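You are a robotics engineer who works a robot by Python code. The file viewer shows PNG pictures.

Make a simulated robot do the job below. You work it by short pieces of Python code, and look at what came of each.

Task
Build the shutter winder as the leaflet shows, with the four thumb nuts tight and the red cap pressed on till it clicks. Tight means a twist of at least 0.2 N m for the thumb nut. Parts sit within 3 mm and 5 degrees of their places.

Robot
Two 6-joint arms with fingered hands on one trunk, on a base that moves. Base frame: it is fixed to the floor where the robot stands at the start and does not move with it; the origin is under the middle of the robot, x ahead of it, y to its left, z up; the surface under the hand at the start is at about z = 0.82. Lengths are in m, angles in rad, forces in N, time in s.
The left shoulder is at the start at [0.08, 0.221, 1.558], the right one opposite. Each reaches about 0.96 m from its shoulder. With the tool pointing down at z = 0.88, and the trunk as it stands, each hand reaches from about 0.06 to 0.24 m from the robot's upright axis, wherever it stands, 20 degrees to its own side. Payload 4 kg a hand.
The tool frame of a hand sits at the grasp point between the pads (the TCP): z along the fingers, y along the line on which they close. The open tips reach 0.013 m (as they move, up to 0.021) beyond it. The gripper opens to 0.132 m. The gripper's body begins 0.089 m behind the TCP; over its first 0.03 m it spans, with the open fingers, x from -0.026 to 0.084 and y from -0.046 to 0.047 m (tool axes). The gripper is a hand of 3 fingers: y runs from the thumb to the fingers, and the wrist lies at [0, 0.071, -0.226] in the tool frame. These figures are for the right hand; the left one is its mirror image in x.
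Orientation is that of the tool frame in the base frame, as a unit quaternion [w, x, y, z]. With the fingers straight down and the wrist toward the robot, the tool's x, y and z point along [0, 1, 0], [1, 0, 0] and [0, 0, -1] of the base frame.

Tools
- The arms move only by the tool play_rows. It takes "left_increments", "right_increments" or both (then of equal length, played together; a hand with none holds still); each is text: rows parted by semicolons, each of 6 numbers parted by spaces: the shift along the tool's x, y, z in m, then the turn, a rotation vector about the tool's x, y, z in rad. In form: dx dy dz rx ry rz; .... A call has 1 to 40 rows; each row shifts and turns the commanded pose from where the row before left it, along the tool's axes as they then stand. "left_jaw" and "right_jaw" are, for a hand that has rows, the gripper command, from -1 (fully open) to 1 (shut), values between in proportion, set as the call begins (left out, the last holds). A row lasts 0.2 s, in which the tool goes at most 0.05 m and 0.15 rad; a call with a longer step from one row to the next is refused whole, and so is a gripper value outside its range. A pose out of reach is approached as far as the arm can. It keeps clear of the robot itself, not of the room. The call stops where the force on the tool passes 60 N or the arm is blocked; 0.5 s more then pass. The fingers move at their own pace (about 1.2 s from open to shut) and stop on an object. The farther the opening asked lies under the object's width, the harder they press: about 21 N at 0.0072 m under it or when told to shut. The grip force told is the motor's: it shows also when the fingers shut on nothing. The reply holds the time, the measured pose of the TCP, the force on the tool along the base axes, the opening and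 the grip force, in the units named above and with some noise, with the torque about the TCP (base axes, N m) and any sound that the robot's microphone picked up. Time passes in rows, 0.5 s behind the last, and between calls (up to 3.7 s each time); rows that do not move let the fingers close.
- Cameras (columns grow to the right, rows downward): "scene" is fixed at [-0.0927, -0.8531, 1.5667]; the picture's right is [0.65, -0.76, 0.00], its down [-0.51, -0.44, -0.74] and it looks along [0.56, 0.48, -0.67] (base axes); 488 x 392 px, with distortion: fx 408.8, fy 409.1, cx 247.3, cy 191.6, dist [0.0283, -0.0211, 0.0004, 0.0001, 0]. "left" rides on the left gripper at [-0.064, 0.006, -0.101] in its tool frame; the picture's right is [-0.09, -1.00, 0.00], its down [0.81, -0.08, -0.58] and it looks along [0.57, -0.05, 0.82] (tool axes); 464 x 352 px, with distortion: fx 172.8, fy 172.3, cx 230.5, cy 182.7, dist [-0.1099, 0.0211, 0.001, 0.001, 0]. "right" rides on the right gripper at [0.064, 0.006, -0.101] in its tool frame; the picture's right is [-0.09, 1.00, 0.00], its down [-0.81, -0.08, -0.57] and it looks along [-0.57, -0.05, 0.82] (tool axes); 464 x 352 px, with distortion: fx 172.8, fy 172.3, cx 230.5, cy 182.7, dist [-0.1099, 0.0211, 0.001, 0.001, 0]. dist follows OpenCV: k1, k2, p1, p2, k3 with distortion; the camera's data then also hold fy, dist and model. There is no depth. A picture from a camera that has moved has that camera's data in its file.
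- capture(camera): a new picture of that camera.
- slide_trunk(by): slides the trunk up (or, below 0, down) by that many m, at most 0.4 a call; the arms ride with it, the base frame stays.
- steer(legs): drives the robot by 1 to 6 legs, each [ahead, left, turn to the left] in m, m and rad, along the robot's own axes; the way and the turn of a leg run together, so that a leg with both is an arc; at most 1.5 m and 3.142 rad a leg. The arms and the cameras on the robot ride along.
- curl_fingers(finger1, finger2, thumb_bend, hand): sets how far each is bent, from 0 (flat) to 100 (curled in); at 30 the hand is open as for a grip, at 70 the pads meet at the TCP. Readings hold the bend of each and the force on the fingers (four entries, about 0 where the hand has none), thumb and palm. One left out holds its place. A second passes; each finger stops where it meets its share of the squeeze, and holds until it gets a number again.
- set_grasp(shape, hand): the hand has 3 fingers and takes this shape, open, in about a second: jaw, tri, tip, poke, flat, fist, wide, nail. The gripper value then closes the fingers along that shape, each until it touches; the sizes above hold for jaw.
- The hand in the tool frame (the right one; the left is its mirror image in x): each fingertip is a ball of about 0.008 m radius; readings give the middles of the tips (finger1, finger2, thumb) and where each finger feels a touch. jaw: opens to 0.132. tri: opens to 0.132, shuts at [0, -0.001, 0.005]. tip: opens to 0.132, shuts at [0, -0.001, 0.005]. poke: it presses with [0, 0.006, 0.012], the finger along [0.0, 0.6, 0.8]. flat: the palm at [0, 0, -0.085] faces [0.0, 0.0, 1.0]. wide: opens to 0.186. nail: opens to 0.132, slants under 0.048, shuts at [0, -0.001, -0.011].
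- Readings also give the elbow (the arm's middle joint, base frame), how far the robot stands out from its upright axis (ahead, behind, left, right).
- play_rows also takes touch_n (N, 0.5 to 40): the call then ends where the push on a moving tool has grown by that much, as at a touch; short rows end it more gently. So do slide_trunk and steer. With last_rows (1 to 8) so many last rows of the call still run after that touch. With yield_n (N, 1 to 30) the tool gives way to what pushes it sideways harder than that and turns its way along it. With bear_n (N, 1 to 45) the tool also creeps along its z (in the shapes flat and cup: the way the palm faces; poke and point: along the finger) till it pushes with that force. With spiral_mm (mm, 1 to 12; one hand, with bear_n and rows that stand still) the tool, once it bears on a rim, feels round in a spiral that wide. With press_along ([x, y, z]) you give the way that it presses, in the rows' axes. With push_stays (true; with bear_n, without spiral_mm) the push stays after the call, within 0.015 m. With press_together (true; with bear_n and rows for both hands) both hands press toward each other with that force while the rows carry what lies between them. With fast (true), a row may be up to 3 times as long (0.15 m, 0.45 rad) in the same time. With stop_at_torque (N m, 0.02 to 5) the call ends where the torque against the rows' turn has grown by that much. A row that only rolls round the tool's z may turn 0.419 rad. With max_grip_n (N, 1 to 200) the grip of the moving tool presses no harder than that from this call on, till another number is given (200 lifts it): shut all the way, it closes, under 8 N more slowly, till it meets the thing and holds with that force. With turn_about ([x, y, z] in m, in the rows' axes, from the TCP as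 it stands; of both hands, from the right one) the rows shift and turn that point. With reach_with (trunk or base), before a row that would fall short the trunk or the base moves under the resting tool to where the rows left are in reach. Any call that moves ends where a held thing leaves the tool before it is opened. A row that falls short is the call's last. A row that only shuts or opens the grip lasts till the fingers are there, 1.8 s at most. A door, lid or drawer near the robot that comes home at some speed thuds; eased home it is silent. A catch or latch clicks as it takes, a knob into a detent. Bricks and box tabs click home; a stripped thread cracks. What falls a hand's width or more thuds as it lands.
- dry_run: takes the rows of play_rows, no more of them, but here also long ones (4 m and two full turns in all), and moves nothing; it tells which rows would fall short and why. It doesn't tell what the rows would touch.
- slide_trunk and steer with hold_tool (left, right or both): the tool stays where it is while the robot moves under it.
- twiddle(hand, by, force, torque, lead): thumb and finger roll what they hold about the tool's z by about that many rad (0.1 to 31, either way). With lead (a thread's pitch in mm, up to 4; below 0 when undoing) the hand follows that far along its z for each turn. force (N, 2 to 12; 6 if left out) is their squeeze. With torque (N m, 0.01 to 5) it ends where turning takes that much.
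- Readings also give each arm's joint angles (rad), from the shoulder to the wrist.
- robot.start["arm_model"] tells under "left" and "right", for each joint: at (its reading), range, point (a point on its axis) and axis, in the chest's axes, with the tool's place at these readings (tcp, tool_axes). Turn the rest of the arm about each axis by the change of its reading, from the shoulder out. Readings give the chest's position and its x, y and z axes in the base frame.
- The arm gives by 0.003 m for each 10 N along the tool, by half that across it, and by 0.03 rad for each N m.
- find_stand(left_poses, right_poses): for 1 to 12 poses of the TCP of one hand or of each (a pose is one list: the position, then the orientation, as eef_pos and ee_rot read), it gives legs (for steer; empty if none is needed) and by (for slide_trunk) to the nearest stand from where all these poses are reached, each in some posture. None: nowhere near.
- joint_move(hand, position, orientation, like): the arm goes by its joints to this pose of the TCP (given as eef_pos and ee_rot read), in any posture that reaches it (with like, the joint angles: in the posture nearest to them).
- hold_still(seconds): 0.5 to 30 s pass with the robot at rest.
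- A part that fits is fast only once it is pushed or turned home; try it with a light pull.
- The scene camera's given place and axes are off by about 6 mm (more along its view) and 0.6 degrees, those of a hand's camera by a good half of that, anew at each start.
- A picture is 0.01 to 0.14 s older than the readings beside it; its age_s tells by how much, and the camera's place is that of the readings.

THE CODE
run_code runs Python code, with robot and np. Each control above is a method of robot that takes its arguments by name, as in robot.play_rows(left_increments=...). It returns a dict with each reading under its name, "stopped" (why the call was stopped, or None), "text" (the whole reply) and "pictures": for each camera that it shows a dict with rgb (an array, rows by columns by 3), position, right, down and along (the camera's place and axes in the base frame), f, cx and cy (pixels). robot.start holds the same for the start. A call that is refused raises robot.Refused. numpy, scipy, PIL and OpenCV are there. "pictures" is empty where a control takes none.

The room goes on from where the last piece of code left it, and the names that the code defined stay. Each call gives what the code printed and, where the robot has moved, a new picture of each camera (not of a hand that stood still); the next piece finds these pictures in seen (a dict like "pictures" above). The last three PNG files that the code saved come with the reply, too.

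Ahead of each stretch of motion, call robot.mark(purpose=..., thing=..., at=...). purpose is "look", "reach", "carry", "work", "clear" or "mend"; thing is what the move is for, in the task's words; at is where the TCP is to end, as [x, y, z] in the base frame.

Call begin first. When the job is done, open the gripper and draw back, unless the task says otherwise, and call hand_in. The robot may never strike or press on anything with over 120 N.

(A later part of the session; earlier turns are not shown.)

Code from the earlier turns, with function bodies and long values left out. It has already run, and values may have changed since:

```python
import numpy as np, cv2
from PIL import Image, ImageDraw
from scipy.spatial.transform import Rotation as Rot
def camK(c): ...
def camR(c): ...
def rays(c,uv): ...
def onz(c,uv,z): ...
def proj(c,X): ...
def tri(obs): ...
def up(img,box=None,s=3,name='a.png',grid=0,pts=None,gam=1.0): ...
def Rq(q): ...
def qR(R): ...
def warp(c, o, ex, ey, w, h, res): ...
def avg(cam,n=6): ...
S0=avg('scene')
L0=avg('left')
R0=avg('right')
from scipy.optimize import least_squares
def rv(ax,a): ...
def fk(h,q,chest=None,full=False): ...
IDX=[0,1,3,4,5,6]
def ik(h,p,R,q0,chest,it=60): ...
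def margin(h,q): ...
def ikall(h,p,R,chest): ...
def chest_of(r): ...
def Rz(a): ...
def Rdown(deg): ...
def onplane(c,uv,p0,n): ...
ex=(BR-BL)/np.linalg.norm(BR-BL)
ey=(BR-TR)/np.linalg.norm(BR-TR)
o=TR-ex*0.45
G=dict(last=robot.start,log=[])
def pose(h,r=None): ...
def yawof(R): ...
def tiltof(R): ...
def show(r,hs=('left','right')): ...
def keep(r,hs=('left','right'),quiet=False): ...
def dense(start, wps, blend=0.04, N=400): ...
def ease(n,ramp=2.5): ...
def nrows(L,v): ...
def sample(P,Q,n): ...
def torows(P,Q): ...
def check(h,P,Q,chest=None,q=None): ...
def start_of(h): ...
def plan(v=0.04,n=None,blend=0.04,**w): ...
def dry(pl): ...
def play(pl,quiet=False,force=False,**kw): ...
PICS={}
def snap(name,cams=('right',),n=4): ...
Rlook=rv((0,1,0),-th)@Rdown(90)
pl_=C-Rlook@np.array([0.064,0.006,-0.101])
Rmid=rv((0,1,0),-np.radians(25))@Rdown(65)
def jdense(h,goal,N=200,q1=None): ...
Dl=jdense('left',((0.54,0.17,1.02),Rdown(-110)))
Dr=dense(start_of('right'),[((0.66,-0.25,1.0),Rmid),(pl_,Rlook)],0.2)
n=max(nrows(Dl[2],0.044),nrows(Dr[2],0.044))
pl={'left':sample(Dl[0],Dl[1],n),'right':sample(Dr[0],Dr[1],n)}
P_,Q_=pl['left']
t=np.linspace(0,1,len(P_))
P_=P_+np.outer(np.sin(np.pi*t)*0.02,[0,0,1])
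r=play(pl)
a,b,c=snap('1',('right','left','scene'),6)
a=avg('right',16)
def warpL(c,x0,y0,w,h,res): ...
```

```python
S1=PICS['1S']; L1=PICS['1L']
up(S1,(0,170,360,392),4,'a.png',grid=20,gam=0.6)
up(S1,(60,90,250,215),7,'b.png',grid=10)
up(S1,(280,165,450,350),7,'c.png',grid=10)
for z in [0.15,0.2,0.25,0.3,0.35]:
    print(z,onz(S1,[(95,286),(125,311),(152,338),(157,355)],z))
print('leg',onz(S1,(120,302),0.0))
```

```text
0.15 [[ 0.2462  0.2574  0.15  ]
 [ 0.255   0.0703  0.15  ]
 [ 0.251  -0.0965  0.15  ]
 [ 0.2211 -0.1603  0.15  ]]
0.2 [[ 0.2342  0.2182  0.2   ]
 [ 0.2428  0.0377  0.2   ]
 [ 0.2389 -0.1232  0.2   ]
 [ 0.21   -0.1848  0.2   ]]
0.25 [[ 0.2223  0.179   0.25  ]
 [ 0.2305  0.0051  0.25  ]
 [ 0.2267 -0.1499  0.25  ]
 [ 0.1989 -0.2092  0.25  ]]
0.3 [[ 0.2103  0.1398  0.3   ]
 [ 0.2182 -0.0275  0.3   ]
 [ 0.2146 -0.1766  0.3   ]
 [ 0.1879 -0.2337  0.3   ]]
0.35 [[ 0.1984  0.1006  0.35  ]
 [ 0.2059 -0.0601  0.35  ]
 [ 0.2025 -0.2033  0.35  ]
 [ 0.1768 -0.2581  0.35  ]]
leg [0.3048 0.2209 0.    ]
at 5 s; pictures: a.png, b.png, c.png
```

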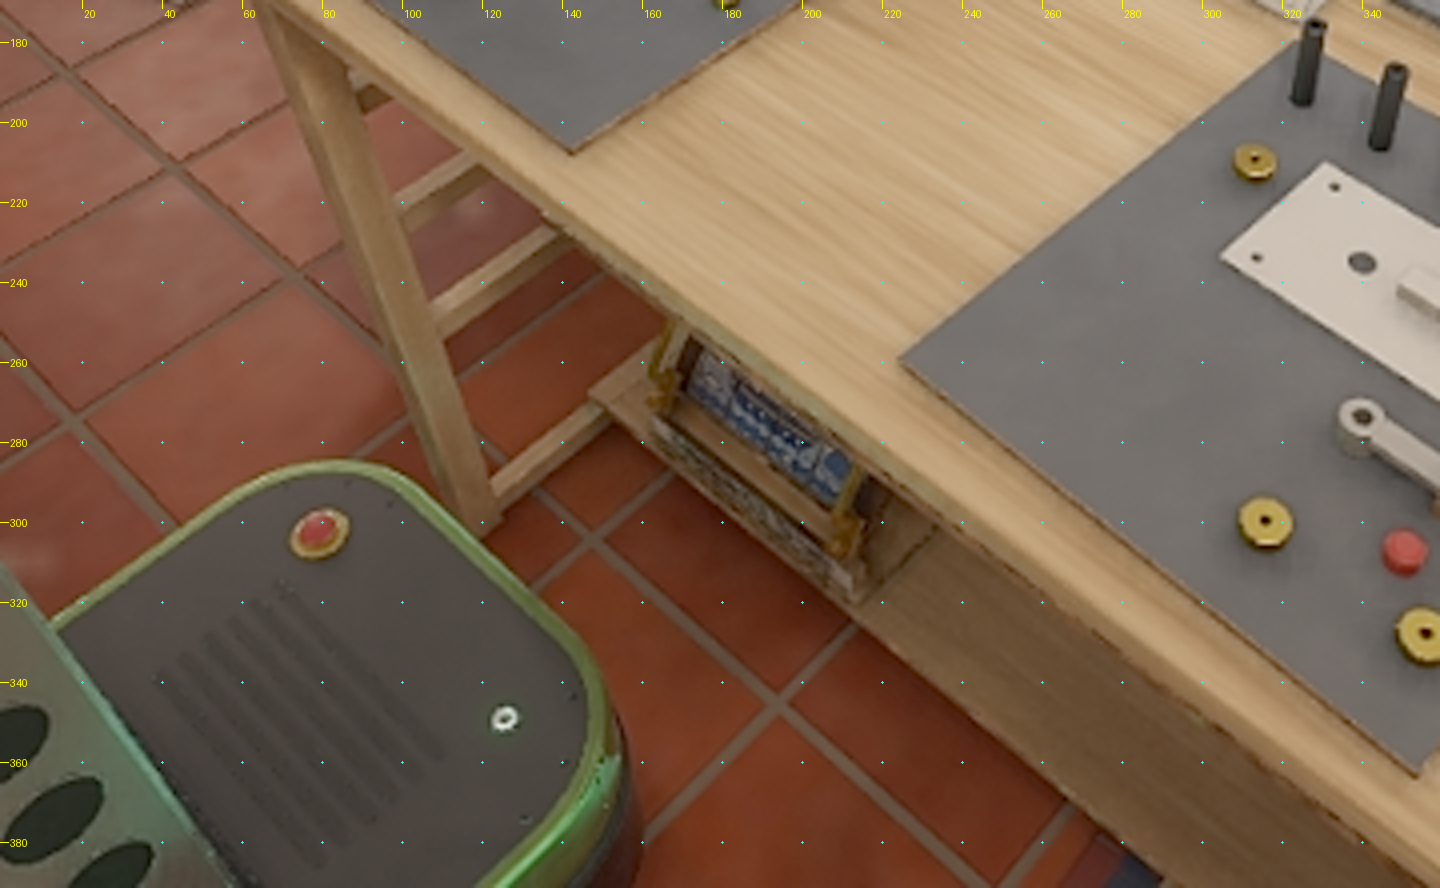

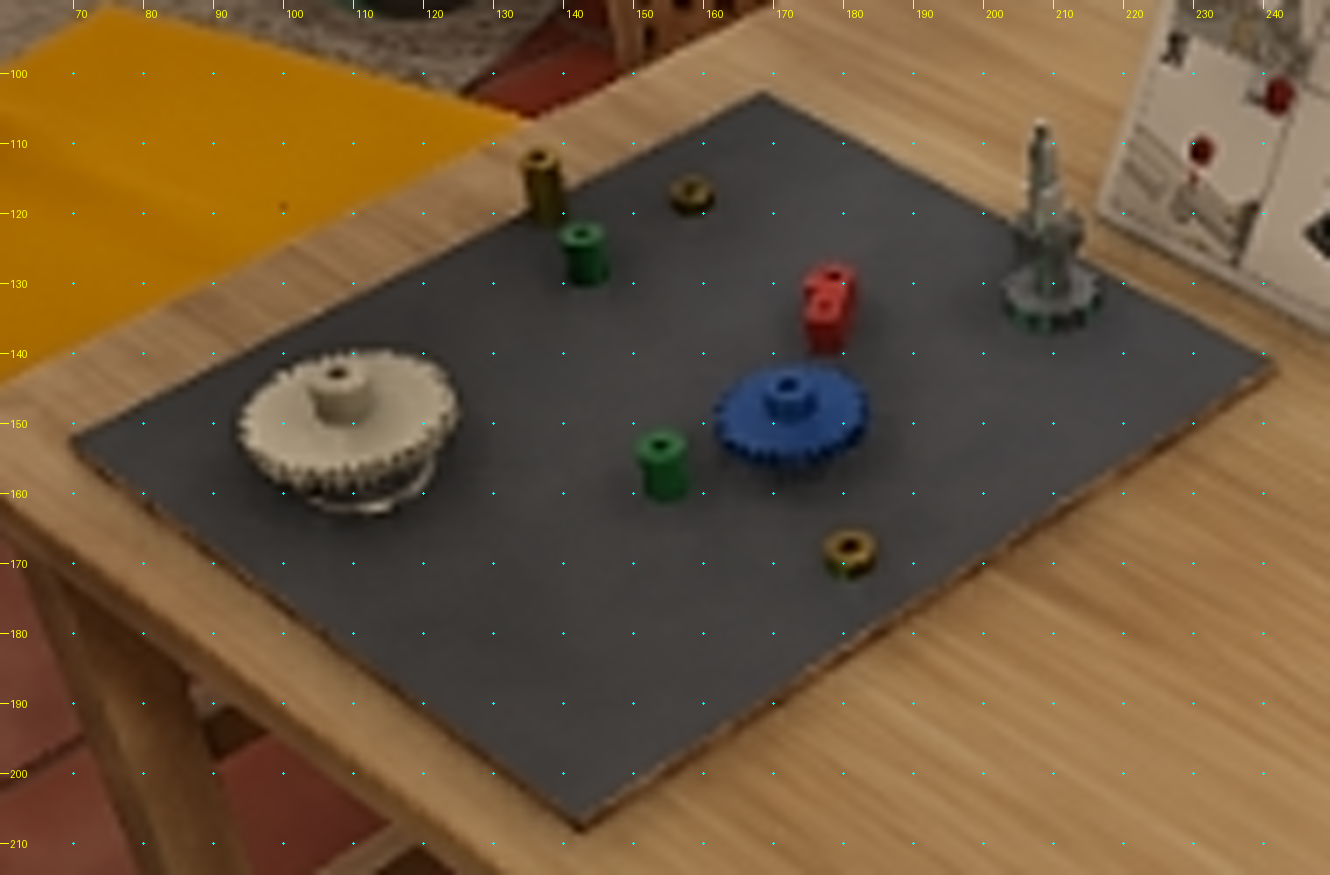

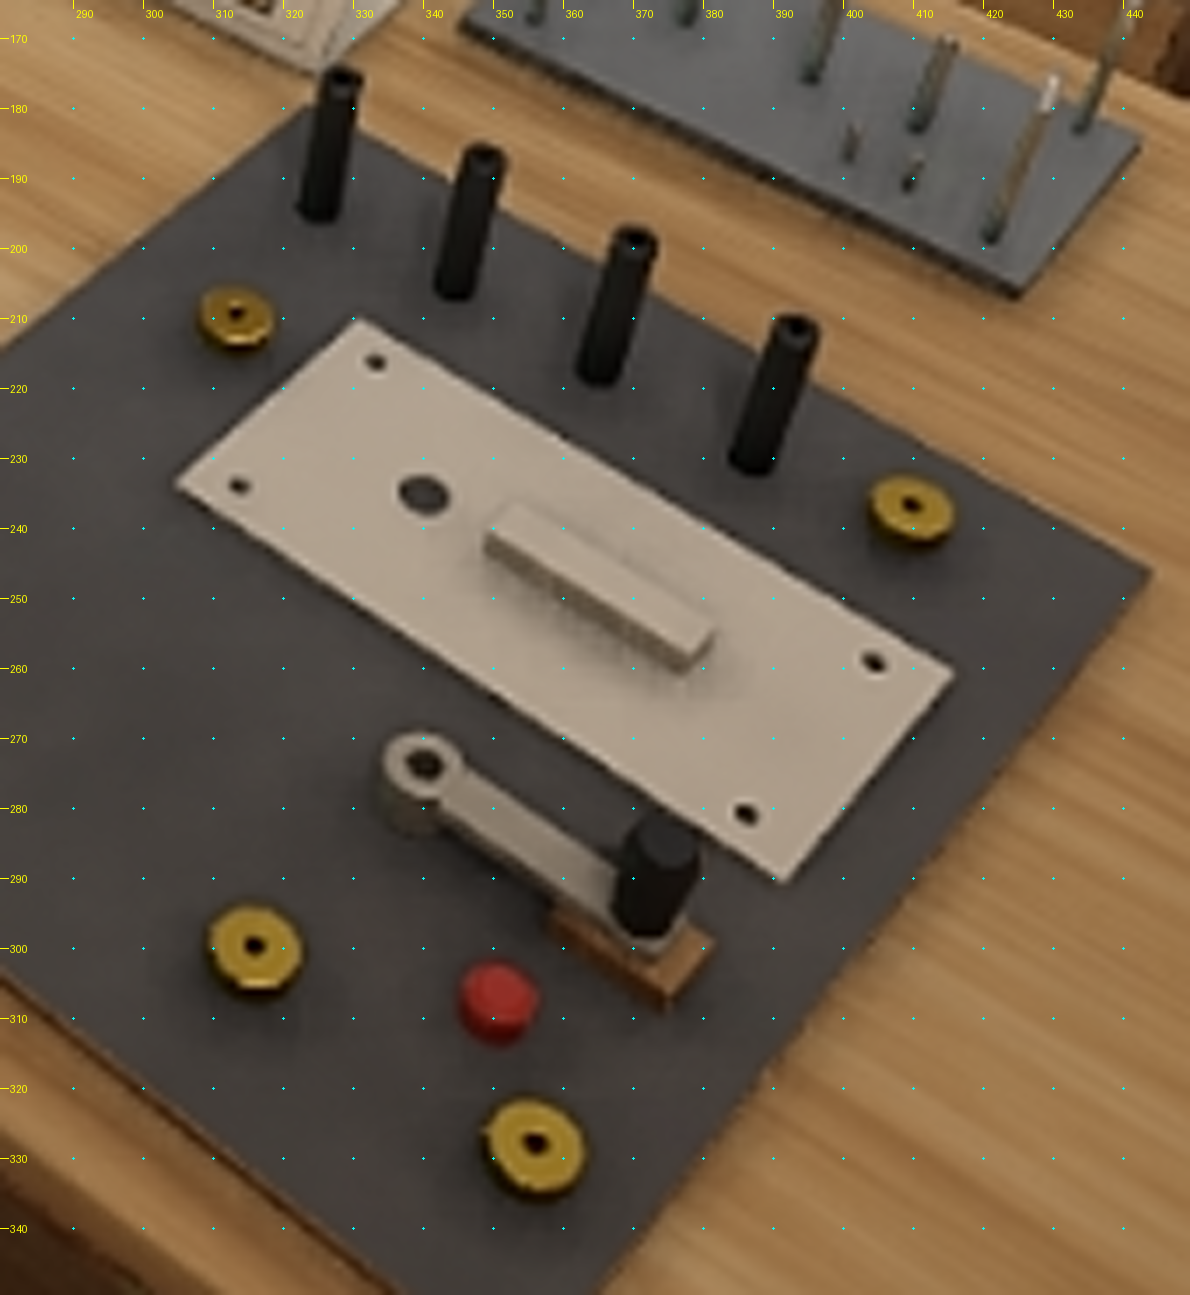

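```python
print('shelf',onz(S1,[(147,268),(215,322),(290,390)],0.07),onz(S1,[(147,268)],0.15))
def mg(h,p,R,stand,H):
    s=ikall(h,np.array(p),R,(np.array([stand[0]+0.005,stand[1],H]),np.eye(3)))
    if not s: return None
    q=max(s,key=lambda q:margin(h,q)); return round(margin(h,q),2),np.round(q[IDX],2)
stand=(0.13,-0.30)
for H in [1.5,1.45,1.42,1.39]:
    print(H)
    for yaw in [120,135,150]:
        print('  pick',yaw,mg('right',(0.85,-0.605,0.872),Rdown(yaw),stand,H),'| high',mg('right',(0.80,-0.58,0.99),Rdown(yaw),stand,H),'| place',mg('right',(0.55,-0.32,0.872),Rdown(yaw),stand,H))
H=1.558
for n,p,ys in [('washer1',(0.47,-0.13,0.835),[-170,-150,-120]),('washer2',(0.59,0.11,0.835),[-150,-120,-90]),('drum',(0.37,0.06,0.87),[-120,-90]),('axle',(0.55,-0.265,0.9),[-180,-170]),('axle3',(0.55,-0.37,0.9),[-180,-170]),('roller',(0.55,-0.215,0.87),[-90,-100])]:
    for y in ys: print(n,y,mg('left',p,Rdown(y),stand,H))
for n,p,ys in [('plate',(0.545,-0.63,0.84),[0,180]),('plateput',(0.55,-0.32,0.93),[180]),('crank',(0.455,-0.67,0.84),[0,180]),('crankput',(0.55,-0.42,0.94),[0,180]),('nut',(0.35,-0.745,0.835),[90,120]),('pillar',(0.66,-0.66,0.88),[120])]:
    for y in ys: print(n,y,mg('right',p,Rdown(y),stand,H))
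```

```text
shelf [[ 0.4717  0.225   0.07  ]
 [ 0.4784 -0.1927  0.07  ]
 [ 0.4616 -0.5766  0.07  ]] [[0.4415 0.1673 0.15  ]]
1.5
  pick 120 None | high (np.float64(0.61), array([-0.  ,  0.49,  1.26, -0.6 , -1.4 , -2.1 ])) | place (np.float64(0.3), array([-0.71,  0.05,  1.54,  2.45,  1.71,  1.7 ]))
  pick 135 (np.float64(0.42), array([ 0.06,  0.75,  0.45, -0.66, -0.77, -2.03])) | high (np.float64(0.65), array([ 0.02,  0.45,  1.33, -0.48, -1.28, -2.35])) | place (np.float64(0.46), array([-0.71,  0.  ,  1.59, -0.69, -1.55, -1.64]))
  pick 150 (np.float64(0.56), array([ 0.09,  0.67,  0.6 , -0.45, -0.68, -2.44])) | high (np.float64(0.36), array([ 0.05,  0.42,  1.38, -0.32, -1.18, -2.64])) | place (np.float64(0.63), array([-0.7 , -0.04,  1.65, -0.66, -1.38, -1.86]))
1.45
  pick 120 (np.float64(0.65), array([ 0.04,  0.71,  0.68, -0.66, -1.08, -1.91])) | high (np.float64(0.5), array([-0.  ,  0.51,  1.37, -0.59, -1.51, -2.17])) | place (np.float64(0.19), array([-0.71,  0.05,  1.68,  2.43,  1.82,  1.61]))
  pick 135 (np.float64(0.78), array([ 0.06,  0.64,  0.81, -0.54, -0.97, -2.22])) | high (np.float64(0.58), array([ 0.02,  0.47,  1.44, -0.47, -1.4 , -2.42])) | place (np.float64(0.35), array([-0.71,  0.  ,  1.74,  2.45,  1.66,  1.4 ]))
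  pick 150 (np.float64(0.44), array([ 0.09,  0.6 ,  0.89, -0.36, -0.87, -2.56])) | high (np.float64(0.32), array([ 0.05,  0.44,  1.49, -0.31, -1.31, -2.68])) | place (np.float64(0.51), array([-0.7 , -0.05,  1.79, -0.65, -1.49, -1.95]))
1.42
  pick 120 (np.float64(0.8), array([ 0.04,  0.68,  0.83, -0.63, -1.18, -1.99])) | high (np.float64(0.43), array([-0.  ,  0.54,  1.43, -0.59, -1.57, -2.21])) | place (np.float64(0.12), array([-0.71,  0.06,  1.76,  2.42,  1.88,  1.55]))
  pick 135 (np.float64(0.72), array([ 0.06,  0.62,  0.94, -0.51, -1.06, -2.28])) | high (np.float64(0.54), array([ 0.02,  0.5 ,  1.49, -0.46, -1.46, -2.45])) | place (np.float64(0.28), array([-0.71,  0.01,  1.82,  2.44,  1.72,  1.35]))
  pick 150 (np.float64(0.4), array([ 0.09,  0.58,  1.01, -0.34, -0.97, -2.6 ])) | high (np.float64(0.3), array([ 0.05,  0.47,  1.54, -0.3 , -1.38, -2.71])) | place (np.float64(0.44), array([-0.7 , -0.04,  1.87, -0.65, -1.56, -2.  ]))
1.39
  pick 120 (np.float64(0.75), array([ 0.04,  0.66,  0.95, -0.61, -1.26, -2.05])) | high (np.float64(0.37), array([-0.  ,  0.56,  1.48, -0.59, -1.63, -2.26])) | place (np.float64(0.06), array([-0.71,  0.07,  1.83,  2.4 ,  1.95,  1.49]))
  pick 135 (np.float64(0.67), array([ 0.06,  0.61,  1.04, -0.49, -1.14, -2.33])) | high (np.float64(0.48), array([ 0.02,  0.52,  1.54, -0.46, -1.53, -2.48])) | place (np.float64(0.22), array([-0.71,  0.03,  1.89,  2.43,  1.79,  1.29]))
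  pick 150 (np.float64(0.37), array([ 0.09,  0.58,  1.1 , -0.32, -1.05, -2.64])) | high (np.float64(0.27), array([ 0.05,  0.5 ,  1.59, -0.3 , -1.45, -2.73])) | place (np.float64(0.37), array([-0.7 , -0.02,  1.94, -0.65, -1.63, -2.06]))
washer1 -170 (np.float64(0.65), array([-0.33, -0.41,  1.68, -0.5 , -0.7 , -2.35]))
washer1 -150 (np.float64(0.78), array([-0.42, -0.37,  1.65, -0.69, -0.95, -1.88]))
washer1 -120 (np.float64(0.68), array([-0.47, -0.29,  1.59, -0.72, -1.33, -1.44]))
washer2 -150 None
washer2 -120 (np.float64(0.85), array([ 0.35,  0.02,  1.29, -0.59, -0.83, -2.15]))
washer2 -90 (np.float64(0.84), array([ 0.3 ,  0.11,  1.19, -0.73, -1.17, -1.62]))
drum -120 (np.float64(0.57), array([ 0.56, -0.58,  1.88, -0.48, -0.72, -2.39]))
drum -90 (np.float64(0.64), array([ 0.4 , -0.51,  1.84, -0.71, -1.13, -1.73]))
axle -180 (np.float64(0.63), array([-0.61, -0.13,  1.65, -0.46, -0.97, -2.38]))
axle -170 (np.float64(0.83), array([-0.64, -0.11,  1.63, -0.56, -1.07, -2.17]))
axle3 -180 (np.float64(0.86), array([-0.83,  0.05,  1.45, -0.57, -1.07, -2.15]))
axle3 -170 (np.float64(0.84), array([-0.85,  0.08,  1.42, -0.64, -1.17, -1.97]))
roller -90 (np.float64(0.23), array([-0.55,  0.08,  1.33,  2.55,  1.78,  2.1 ]))
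roller -100 (np.float64(0.31), array([-0.56,  0.04,  1.37,  2.5 ,  1.69,  1.97]))
plate 0 (np.float64(0.04), array([ 0.27,  0.17,  1.12, -0.18, -1.97, -0.28]))
plate 180 (np.float64(0.47), array([ 0.4 , -0.2 ,  1.53,  0.39, -0.71,  2.53]))
plateput 180 (np.float64(0.61), array([-0.64, -0.12,  1.73, -0.45, -1.06, -2.39]))
crank 0 (np.float64(0.04), array([ 0.45, -0.03,  1.36, -0.31, -1.97, -0.47]))
crank 180 (np.float64(0.81), array([ 0.71, -0.34,  1.64,  0.6 , -0.84,  2.12]))
crankput 0 None
crankput 180 (np.float64(0.3), array([-0.36, -0.25,  1.87, -0.27, -0.97, -2.71]))
nut 90 (np.float64(0.76), array([ 0.84, -0.39,  1.66, -0.63, -0.82, -2.08]))
nut 120 None
pillar 120 (np.float64(0.94), array([ 0.19,  0.14,  1.29, -0.61, -1.02, -2.06]))
at 5 s; pictures: none, as the robot has not moved
```

```python
robot.mark(purpose='reach',thing='base plate',at=[0.75,-0.59,1.02])
pl=plan(right=[((0.61,-0.29,1.09),Rdown(137))],left=[((0.42,0.24,1.10),Rdown(-130))])
r=play(pl)
r=keep(robot.steer(legs=[[0.14,-0.30,0.0]]))
print(r['robot x, y, heading'],r['chest position'])
if not r['stopped']:
    r=keep(robot.slide_trunk(by=-0.07)); print(r['chest position'])
    a,b,c=snap('2',('right','left','scene'),6)
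    up(a,None,3,'a.png',grid=20); up(b,None,3,'b.png',grid=20)
```

```text
check right rows 13 minmargin 0.50 endmargin 0.50 maxerr 0.0000 maxdq 0.18 q [ 0.05  0.31  0.    1.67 -0.43 -1.43 -2.5 ]
  check left rows 13 minmargin 0.29 endmargin 0.31 maxerr 0.0000 maxdq 0.07 q [-0.12 -0.14  0.    2.26 -0.57 -1.67 -2.34]
t 8.2 stopped: None
  right [ 0.6102 -0.2898  1.0908] yaw 137.3 z [ 0.0008 -0.0018 -1.    ] F [0.4, -0.3, 0.9] T [0.0, 0.04, -0.02] gap 0.1316 grip 0.1 ff [0.0, 0.0, 0.0, 0.0, 0.0, 0.1]
  left [0.4174 0.2411 1.0984] yaw -129.8 z [ 0.0012 -0.0026 -1.    ] F [-0.5, -0.5, 0.5] T [0.0, 0.04, 0.02] gap 0.1317 grip 0.2 ff [0.0, 0.0, 0.0, 0.1, 0.0, 0.0]
  > left joints allow a turn about the tool's z of: [0.698, -0.524]
  > right joints allow a turn about the tool's z of: [1.047, -0.349]
  err right [0.2 0.2 0.8] mm [-0.1051 -0.0457  0.285 ] deg
  err left [-2.6  1.1 -1.6] mm [-0.1469 -0.0685  0.2297] deg
t 11.0 stopped: None
  left [ 0.5571 -0.0661  1.1001] yaw -130.1 z [-0.0007 -0.0019 -1.    ] F [-0.6, -0.2, 0.2] T [0.0, -0.02, 0.01] gap 0.1317 grip 0.1 ff [0.1, 0.0, 0.1, 0.0, 0.0, 0.1]
  right [ 0.751  -0.5966  1.0902] yaw 137.0 z [-0.0018 -0.0008 -1.    ] F [-0.7, 0.1, -0.3] T [-0.01, 0.0, -0.01] gap 0.1316 grip 0.1 ff [0.0, 0.0, 0.1, 0.0, 0.1, 0.0]
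[0.1408, -0.3051, -0.003] [0.1432, -0.306, 1.5588]
t 12.4 stopped: None
  left [ 0.5573 -0.065   1.0297] yaw -130.1 z [-0.0007 -0.0019 -1.    ] F [0.7, 0.9, -0.2] T [-0.01, -0.01, -0.01] gap 0.1317 grip 0.1 ff [0.0, 0.1, 0.0, 0.1, 0.0, 0.1]
  right [ 0.7493 -0.5955  1.0222] yaw 137.0 z [-0.001  -0.0026 -1.    ] F [-0.5, 0.0, -0.1] T [0.02, -0.03, 0.0] gap 0.1316 grip 0.0 ff [0.0, 0.1, 0.0, 0.0, 0.0, 0.0]
[0.1422, -0.3052, 1.4892]
at 12 s; pictures: scene, right, left, a.png, b.png
```

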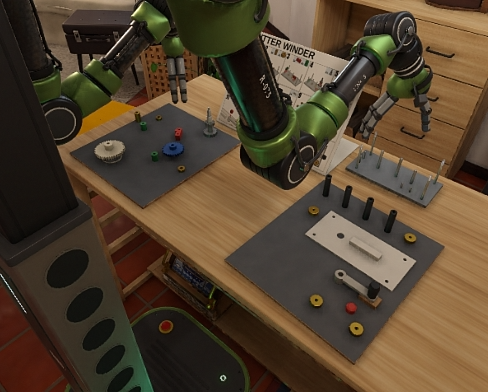

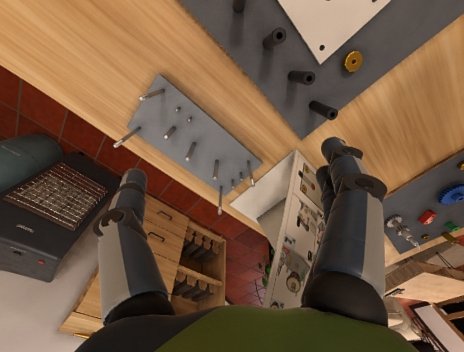

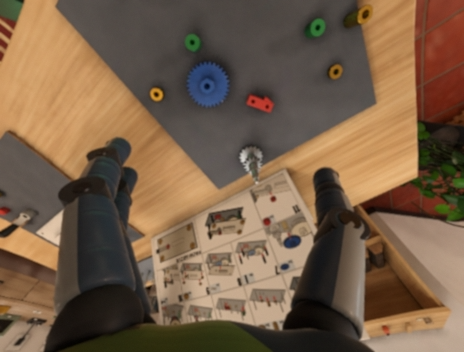

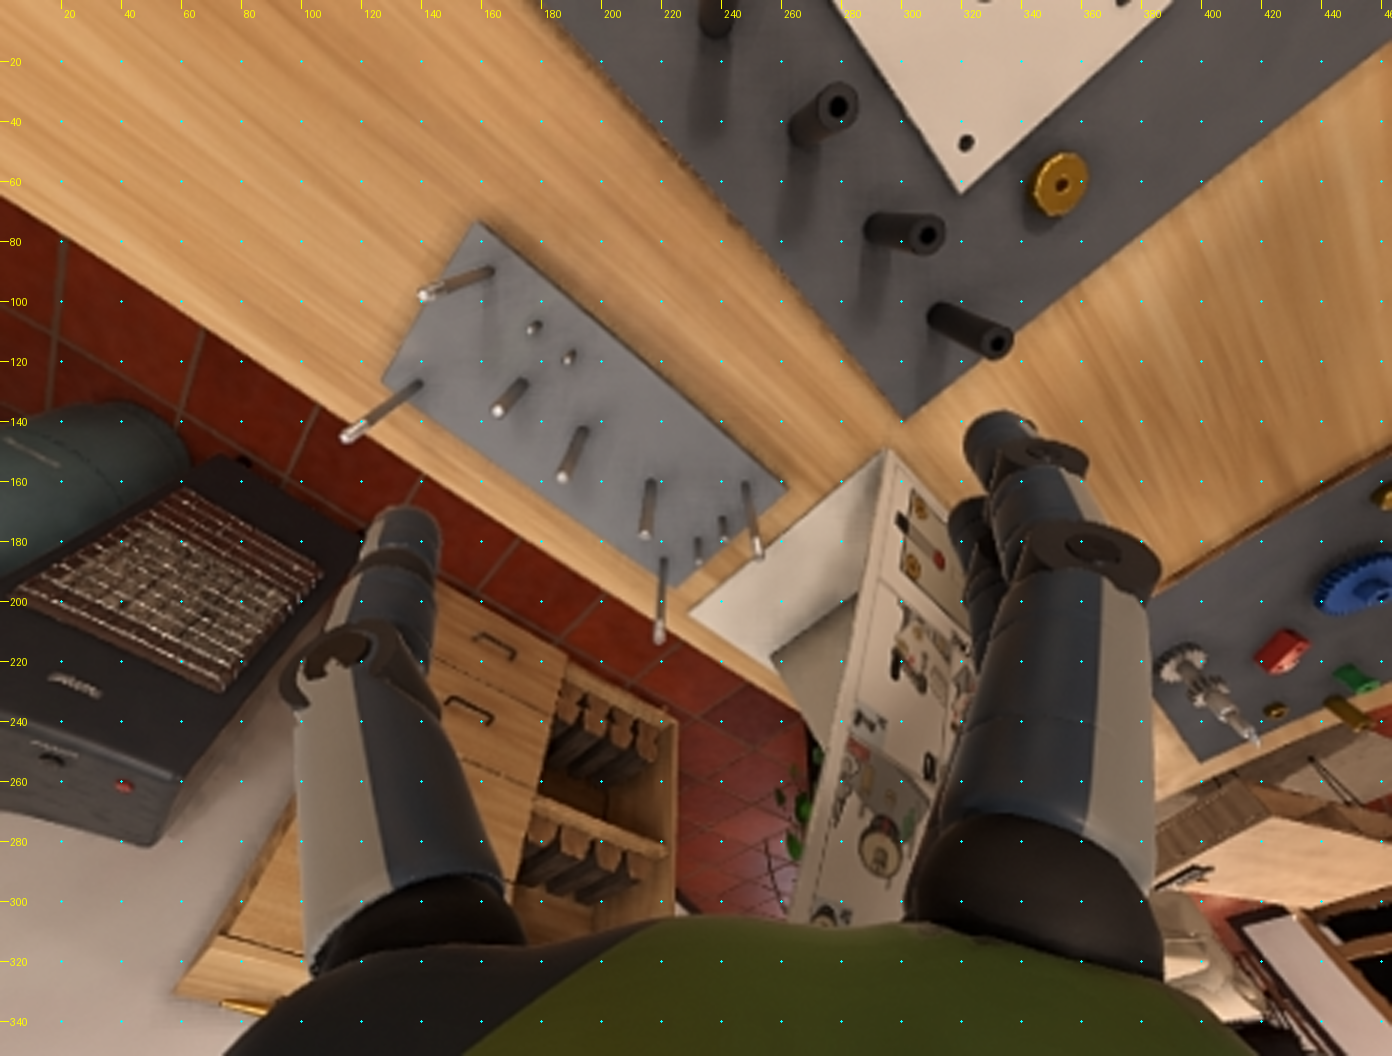

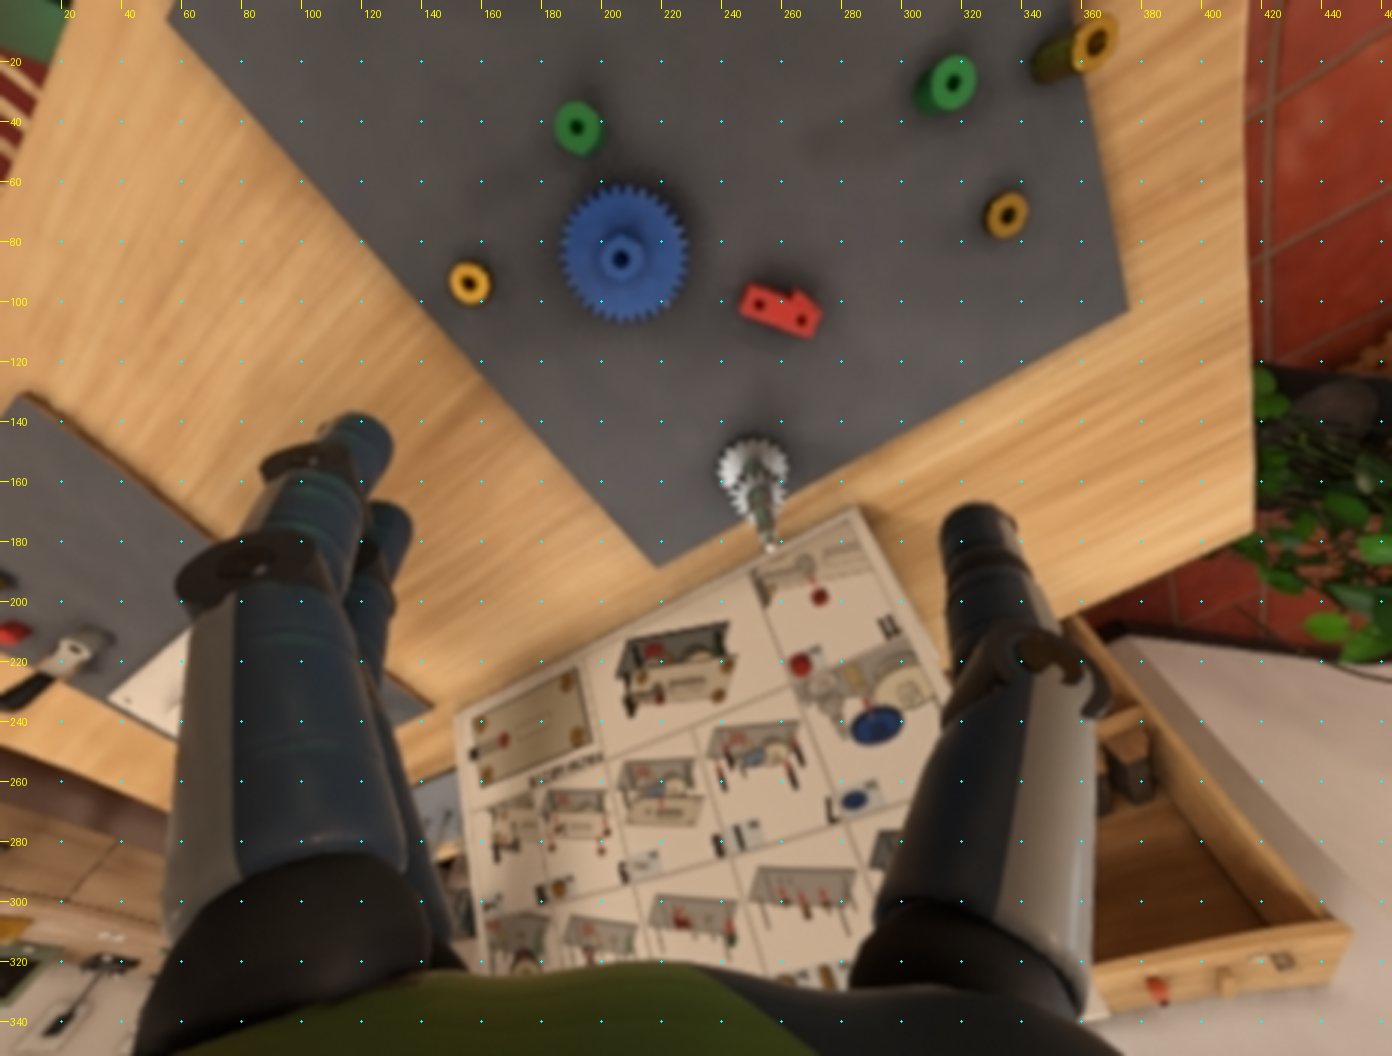

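```python
lib4=r'''
def gray(c): return np.array(c['rgb'],np.float32).mean(2)
def blob(c,uv,rad=2.5,sign=-1,ch=None):
    g=gray(c) if ch is None else np.array(c['rgb'],np.float32)[...,ch]
    s=8; u,v=uv
    for it in range(6):
        o_=np.arange(-rad,rad+1e-6,1/s); U,V=np.meshgrid(u+o_,v+o_)
        p=cv2.remap(g,U.astype(np.float32),V.astype(np.float32),cv2.INTER_CUBIC)*sign
        m=np.hypot(U-u,V-v)<=rad
        th=np.median(p[m&(np.hypot(U-u,V-v)>rad*0.8)]); th=th+0.35*(p[m].max()-th)
        w=np.clip(p-th,0,None)*m
        if w.sum()<=0: break
        u,v=(w*U).sum()/w.sum(),(w*V).sum()/w.sum()
    return np.array([u,v])
OBS={}
def ob(pic,name,uv,rad=0,sign=-1,sig=None):
    uv=blob(PICS[pic],uv,rad,sign) if rad else np.array(uv,float)
    OBS[(pic,name)]=(uv,sig or (0.3 if rad else 0.6)); return uv
def corr(c,he,d=None):
    # he: 6 numbers in camera axes; d: 6 numbers in world axes
    R=camR(c); p=np.array(c['position'],float)+R@he[:3]; R=R@Rot.from_rotvec(he[3:]).as_matrix()
    if d is not None: p=p+d[:3]; R=Rot.from_rotvec(d[3:]).as_matrix()@R
    e=dict(c); e.update(position=p,right=R[:,0],down=R[:,1],along=R[:,2]); return e
HE={'scene':np.zeros(6),'left':np.zeros(6),'right':np.zeros(6)}; DP={}; PT={}; ZP={}
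def cam(n,usedp=True):
    c=PICS[n]; return corr(c,HE[c['cam']],DP.get(n) if usedp else None)
TOOLOBS=[]
def BA(verbose=True,sp=0.001,sr=0.002,extra=None):
    names=sorted({k[1] for k in OBS}); cnt={n:sum(1 for k in OBS if k[1]==n) for n in names}
    names=[n for n in names if cnt[n]>=2 or n in ZP]
    pics=sorted({k[0] for k in OBS if k[1] in names}); hp=[p for p in pics if PICS[p]['cam']!='scene']
    for n in names:
        if n not in PT:
            o_=[(cam(k[0]),v[0]) for k,v in OBS.items() if k[1]==n]
            PT[n]=tri(o_)[0] if len(o_)>1 and n not in ZP else onz(o_[0][0],o_[0][1],ZP[n][0] if not isinstance(ZP[n][0],str) else 0.85)
    groups=sorted({v[0] for n,v in ZP.items() if isinstance(v[0],str) and n in names})
    g0=[np.mean([PT[n][2] for n in names if n in ZP and ZP[n][0]==g]) for g in groups]
    x0=np.r_[HE['scene'],HE['left'],HE['right'],np.ravel([DP.get(p,np.zeros(6)) for p in hp]),np.ravel([PT[n] for n in names]),g0]
    by={p:[(names.index(k[1]),v[0],v[1]) for k,v in OBS.items() if k[0]==p and k[1] in names] for p in pics}
    by={p:(np.array([a[0] for a in v]),np.array([a[1] for a in v]),np.array([a[2] for a in v])) for p,v in by.items()}
    def un(x):
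        he=dict(scene=x[:6],left=x[6:12],right=x[12:18]); k=18+6*len(hp)
        return he,dict(zip(hp,x[18:k].reshape(-1,6))),x[k:k+3*len(names)].reshape(-1,3),dict(zip(groups,x[k+3*len(names):]))
    def f(x):
        he,dp,X,gz=un(x); r=[]
        for p in pics:
            i,uv,sg=by[p]; e=(proj(corr(PICS[p],he[PICS[p]['cam']],dp.get(p)),X[i])-uv)/sg[:,None]
            n=np.linalg.norm(e,axis=1,keepdims=True); e=e*np.sqrt(np.log1p((n/2)**2)*4/np.maximum(n*n,1e-12)); r.append(e.ravel())
        r+=[he['scene']/np.r_[.006,.006,.012,[.01]*3],he['left']/np.r_[.003,.003,.005,[.006]*3],he['right']/np.r_[.003,.003,.005,[.006]*3]]
        r+=[dp[p]/np.r_[[sp]*3,[sr]*3] for p in hp]
        r.append([(X[names.index(n)][2]-(gz[v[0]] if isinstance(v[0],str) else v[0]))/v[1] for n,v in ZP.items() if n in names])
        if extra: r.append(extra(he,dp,dict(zip(names,X))))
        return np.concatenate(r)
    s=least_squares(f,x0,x_scale=0.001,max_nfev=30)
    he,dp,X,gz=un(s.x); HE.update({k:v.copy() for k,v in he.items()}); DP.update({k:v.copy() for k,v in dp.items()}); PT.update(dict(zip(names,X.copy())))
    cov=np.sqrt(np.diag(np.linalg.inv(s.jac.T@s.jac)))
    if verbose:
        for i,k in enumerate(['scene','left','right']): print(k,np.round(he[k][:3]*1000,1),np.round(np.degrees(he[k][3:]),2),'+-',np.round(cov[6*i:6*i+3]*1000,1),np.round(np.degrees(cov[6*i+3:6*i+6]),2))
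        for p in pics:
            i,uv,sg=by[p]; e=np.linalg.norm(proj(cam(p),X[i])-uv,axis=1)
            print(p,'n',len(i),'rms %.2f'%np.sqrt((e**2).mean()),'bad',[(names[j],round(float(a),1)) for j,a in zip(i,e) if a>1.0],np.round(dp[p][:3]*1000,1) if p in dp else '')
        print({k:round(float(v),4) for k,v in gz.items()})
    return names
def sheet(pic,items,rad=12,s=8,name='a.png',gam=0.7,cols=7):
    c=PICS[pic] if isinstance(pic,str) else pic; T=[]
    for n,uv in items:
        o_=(np.arange(2*rad*s)-rad*s+.5)/s; U,V=np.meshgrid(uv[0]+o_,uv[1]+o_)
        im=cv2.remap(np.array(c['rgb'],np.float32),U.astype(np.float32),V.astype(np.float32),cv2.INTER_CUBIC)
        I=Image.fromarray((np.clip(im/255,0,1)**gam*255).astype(np.uint8)); D=ImageDraw.Draw(I); m=rad*s-.5
        D.ellipse([m-1.5,m-1.5,m+1.5,m+1.5],fill=(255,0,255)); D.text((2,2),'%s %.1f %.1f'%(n,uv[0],uv[1]),fill=(255,255,0)); T.append(np.array(I))
    while len(T)%cols: T.append(T[0]*0)
    im=np.vstack([np.hstack(T[i:i+cols]) for i in range(0,len(T),cols)])
    if name: Image.fromarray(im).save(name)
    return im
'''
open('lib4.py','w').write(lib4); exec(lib4)
for n,uv in dict(wA=(181,167.6),wB=(158.5,116.8),sp=(136.5,112),g1=(153.8,153.2),g2=(142.7,123),blue=(172,144.7),drum=(107.6,143),pw1=(177.4,133.2),pw2=(178.5,129)).items(): ob('1S',n,uv,1.6)
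for n,uv in dict(n1=(313.3,209.4),n2=(409.8,236.7),n3=(316,299.6),n4=(356.2,327.9),h1=(333.3,216.3),h2=(313.8,234),h3=(404.5,259.2),h4=(386.2,280.8),p1=(328.5,176.3),p2=(348.7,187.4),p3=(370.3,199),p4=(393.2,211.6)).items(): ob('1S',n,uv,2.4)
ob('1S','h5',(340,235.3),5)
for n,uv in dict(mL1=(69.3,152.5),mL2=(142.5,207),mL3=(242,142),mL4=(168.6,102.8),mR1=(224.5,259),mR4=(323.3,179.5),mR3=(444.3,246.3),pc1=(330.8,210),pc2=(304.3,233.6),bc1=(345,167.3),bc2=(424.6,205.2),bc3=(442.6,184.8),bc4=(366,149.3),sht=(208.3,107.5)).items(): ob('1S',n,uv)
for n,uv in dict(s1t=(361.2,145.3),s2t=(375.7,132),s3t=(443.7,159.6),s4t=(430.3,175.8),a1t=(382.5,150.3),a2t=(401.3,158.2),a3t=(415.2,170.3),s1b=(355.7,167.3),s2b=(370,154.3),s3b=(433.6,182.8),s4b=(421,198.4),a1b=(377.4,167.2),a2b=(395.3,175.6),a3b=(410.3,182.4)).items(): ob('1S',n,uv)
for n,uv in dict(wA=(310.8,52.3),wB=(201.7,198.5),sp=(226,223.6),g1=(305.3,128.4),g2=(238.2,202),blue=(271,113),pw1=(224.3,137.3),pw2=(210.5,145.4)).items(): ob('0L',n,uv,2.8)
for n,uv in dict(mL2=(435.5,43.5),mL4=(160,211.3),sht=(135.5,105.3)).items(): ob('0L',n,uv)
for n,uv in dict(wA=(51.3,126.6),wB=(201.5,153.8),sp=(214,125.6),g1=(77.7,102),g2=(180.3,121.3),blue=(88,138.2),pw2=(141.7,164.5)).items(): ob('1L',n,uv,3)
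ob('1L','drum',(86,10.3),7); ob('1L','mL4',(240.5,183))
for n,uv in dict(wA=(156,94),wB=(335.6,71.3),sp=(365,13.5),g1=(191.8,41.8),g2=(317.3,27.3),blue=(206.5,85.8),pw1=(252.6,101),pw2=(266.6,106.2)).items(): ob('2L',n,uv,3.8)
for n,uv in dict(mL2=(55,6),mL3=(218.7,188.8),mL4=(376,102.8),mR1=(8,130),mR4=(144,235),sht=(256.3,182)).items(): ob('2L',n,uv)
ob('0R','wA',(104.5,72.5),5); ob('0R','n1',(228.3,262),0); ob('0R','h1',(240.3,268.3),2); ob('0R','h2',(205.7,268.5),2); ob('0R','h5',(223.6,277.6),4);ob('0R','h4',(213.7,298.5),1.8);ob('0R','h3',(239.2,298.7),1.8)
for n,uv in dict(mL3=(299.3,85.8),mL2=(16,120),mR4=(287,238),pc1=(244.6,264.3),pc2=(198.8,265.3),p1=(267,279.3),p2=(264.3,291.5)).items(): ob('0R',n,uv)
for n,uv in dict(n1=(353.4,61),h1=(321.6,47),p1=(332,114),p2=(308.8,77.8),p3=(279,35)).items(): ob('2R',n,uv,4.2)
for n,uv in dict(pc1=(319.8,64.3),mR4=(300.3,140.5),mL4=(399.5,253.5),bc1=(262.7,162.5),bc2=(158.5,73),bc3=(126.7,126.7),bc4=(225,195.6),sht=(419,247.5),wB=(424.5,236.7)).items(): ob('2R',n,uv)
for n,uv in dict(s1t=(252.5,184.2),s2t=(219.3,212.5),s3t=(115,145.4),s4t=(140.6,98.2),a1t=(214.6,177.8),a2t=(187,158.6),a3t=(165.3,136.6),s1b=(248,161.3),s2b=(220.7,186.3),s3b=(139.3,127.3),s4b=(162.7,90),a1b=(216.5,160.6),a2b=(193.7,143),a3b=(173.7,127.3)).items(): ob('2R',n,uv)
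for n in ['mL1','mL2','mL3','mL4','mR1','mR3','mR4']: ZP[n]=('mat',0.0003)
for n in ['bc1','bc2','bc3','bc4','s1b','s2b','s3b','s4b','a1b','a2b','a3b']: ZP[n]=('base',0.0003)
for n in ['h1','h2','h3','h4','h5','pc1','pc2']: ZP[n]=('plate',0.0003)
for n in ['p1','p2','p3','p4']: ZP[n]=('pil',0.0003)
for n in ['n1','n2','n3','n4']: ZP[n]=('nut',0.0003)
for n in ['s1t','s2t','s3t','s4t']: ZP[n]=('stud',0.0003)
for n in ['wA','wB']: ZP[n]=('wash',0.0003)
for n in ['g1','g2']: ZP[n]=('green',0.0003)
for n in ['pw1','pw2']: ZP[n]=('pawl',0.0003)
names=BA()
for n in names: print(n,PT[n])
up(PICS['2R'],(100,60,280,220),8,'a.png',grid=10,pts=[v[0] for k,v in OBS.items() if k[0]=='2R'])
```

```text
scene [ 0.2  2.1 11.2] [-0.25  0.55 -0.14] +- [3.3 3.5 3.5] [0.16 0.15 0.14]
left [ 3.7 -0.3  2.2] [-0.34  0.23  0.15] +- [0.9 1.7 2.4] [0.16 0.13 0.14]
right [-1.3  0.6 -2.4] [0.02 0.35 0.31] +- [1.2 1.8 2.4] [0.14 0.14 0.15]
0L n 11 rms 0.31 bad [] [-0.2 -0.1  0.2]
0R n 14 rms 0.50 bad [('p2', 1.2)] [0.1 0.1 0.2]
1L n 9 rms 0.18 bad [] [-0.3  0.2 -0.3]
1S n 50 rms 0.28 bad [('bc3', 1.0)] 
2L n 14 rms 0.24 bad [] [ 0.3 -0.2  0. ]
2R n 28 rms 5.65 bad [('wB', 1.2), ('s1t', 13.2), ('s2t', 7.9), ('s3t', 15.3), ('s4t', 20.5)] [ 0.2 -0.1 -0.1]
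{'base': 0.8307, 'green': 0.8472, 'mat': 0.8234, 'nut': 0.8391, 'pawl': 0.8446, 'pil': 0.8908, 'plate': 0.83, 'stud': 0.8797, 'wash': 0.8342}
a1b [ 0.8336 -0.555   0.8307]
a1t [ 0.8325 -0.5553  0.8915]
a2b [ 0.8328 -0.609   0.8307]
a2t [ 0.8329 -0.6087  0.8915]
a3b [ 0.8318 -0.6524  0.8307]
a3t [ 0.8334 -0.6529  0.8736]
bc1 [ 0.7769 -0.4856  0.8306]
bc2 [ 0.7746 -0.7165  0.8306]
bc3 [ 0.8846 -0.7193  0.8306]
bc4 [ 0.8886 -0.4878  0.8307]
blue [ 0.5089 -0.0665  0.8553]
drum [0.3793 0.0534 0.8749]
g1 [ 0.4538 -0.0494  0.8473]
g2 [0.5321 0.0966 0.8472]
h1 [ 0.5897 -0.5612  0.83  ]
h2 [ 0.509  -0.5568  0.8301]
h3 [ 0.5787 -0.7512  0.83  ]
h4 [ 0.4983 -0.7465  0.8301]
h5 [ 0.5464 -0.6063  0.8301]
mL1 [0.3129 0.1654 0.8234]
mL2 [ 0.3051 -0.175   0.8235]
mL3 [ 0.6863 -0.1804  0.8234]
mL4 [0.6908 0.1594 0.8235]
mR1 [ 0.3212 -0.4428  0.8234]
mR3 [ 0.6802 -0.8039  0.8234]
mR4 [ 0.6985 -0.4639  0.8234]
n1 [ 0.5688 -0.5148  0.8391]
n2 [ 0.6401 -0.7335  0.8391]
n3 [ 0.357  -0.6611  0.8391]
n4 [ 0.355  -0.7529  0.8391]
p1 [ 0.6466 -0.5013  0.8908]
p2 [ 0.6431 -0.5613  0.8908]
p3 [ 0.6397 -0.6213  0.8908]
p4 [ 0.6369 -0.6809  0.8908]
pc1 [ 0.6046 -0.5447  0.83  ]
pc2 [ 0.4957 -0.5392  0.83  ]
pw1 [ 0.5665 -0.0236  0.8447]
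pw2 [ 0.5858 -0.0092  0.8446]
s1b [ 0.7945 -0.5088  0.8307]
s1t [ 0.8308 -0.4945  0.8797]
s2b [ 0.875  -0.5101  0.8307]
s2t [ 0.9164 -0.4944  0.8797]
s3b [ 0.8714 -0.7002  0.8307]
s3t [ 0.9173 -0.6934  0.8797]
s4b [ 0.7917 -0.6989  0.8307]
s4t [ 0.8287 -0.6928  0.8797]
sht [ 0.6513 -0.0774  0.9193]
sp [0.5505 0.1474 0.8578]
wA [ 0.4699 -0.1419  0.8343]
wB [0.6004 0.1058 0.8341]
at 12 s; pictures: a.png
```

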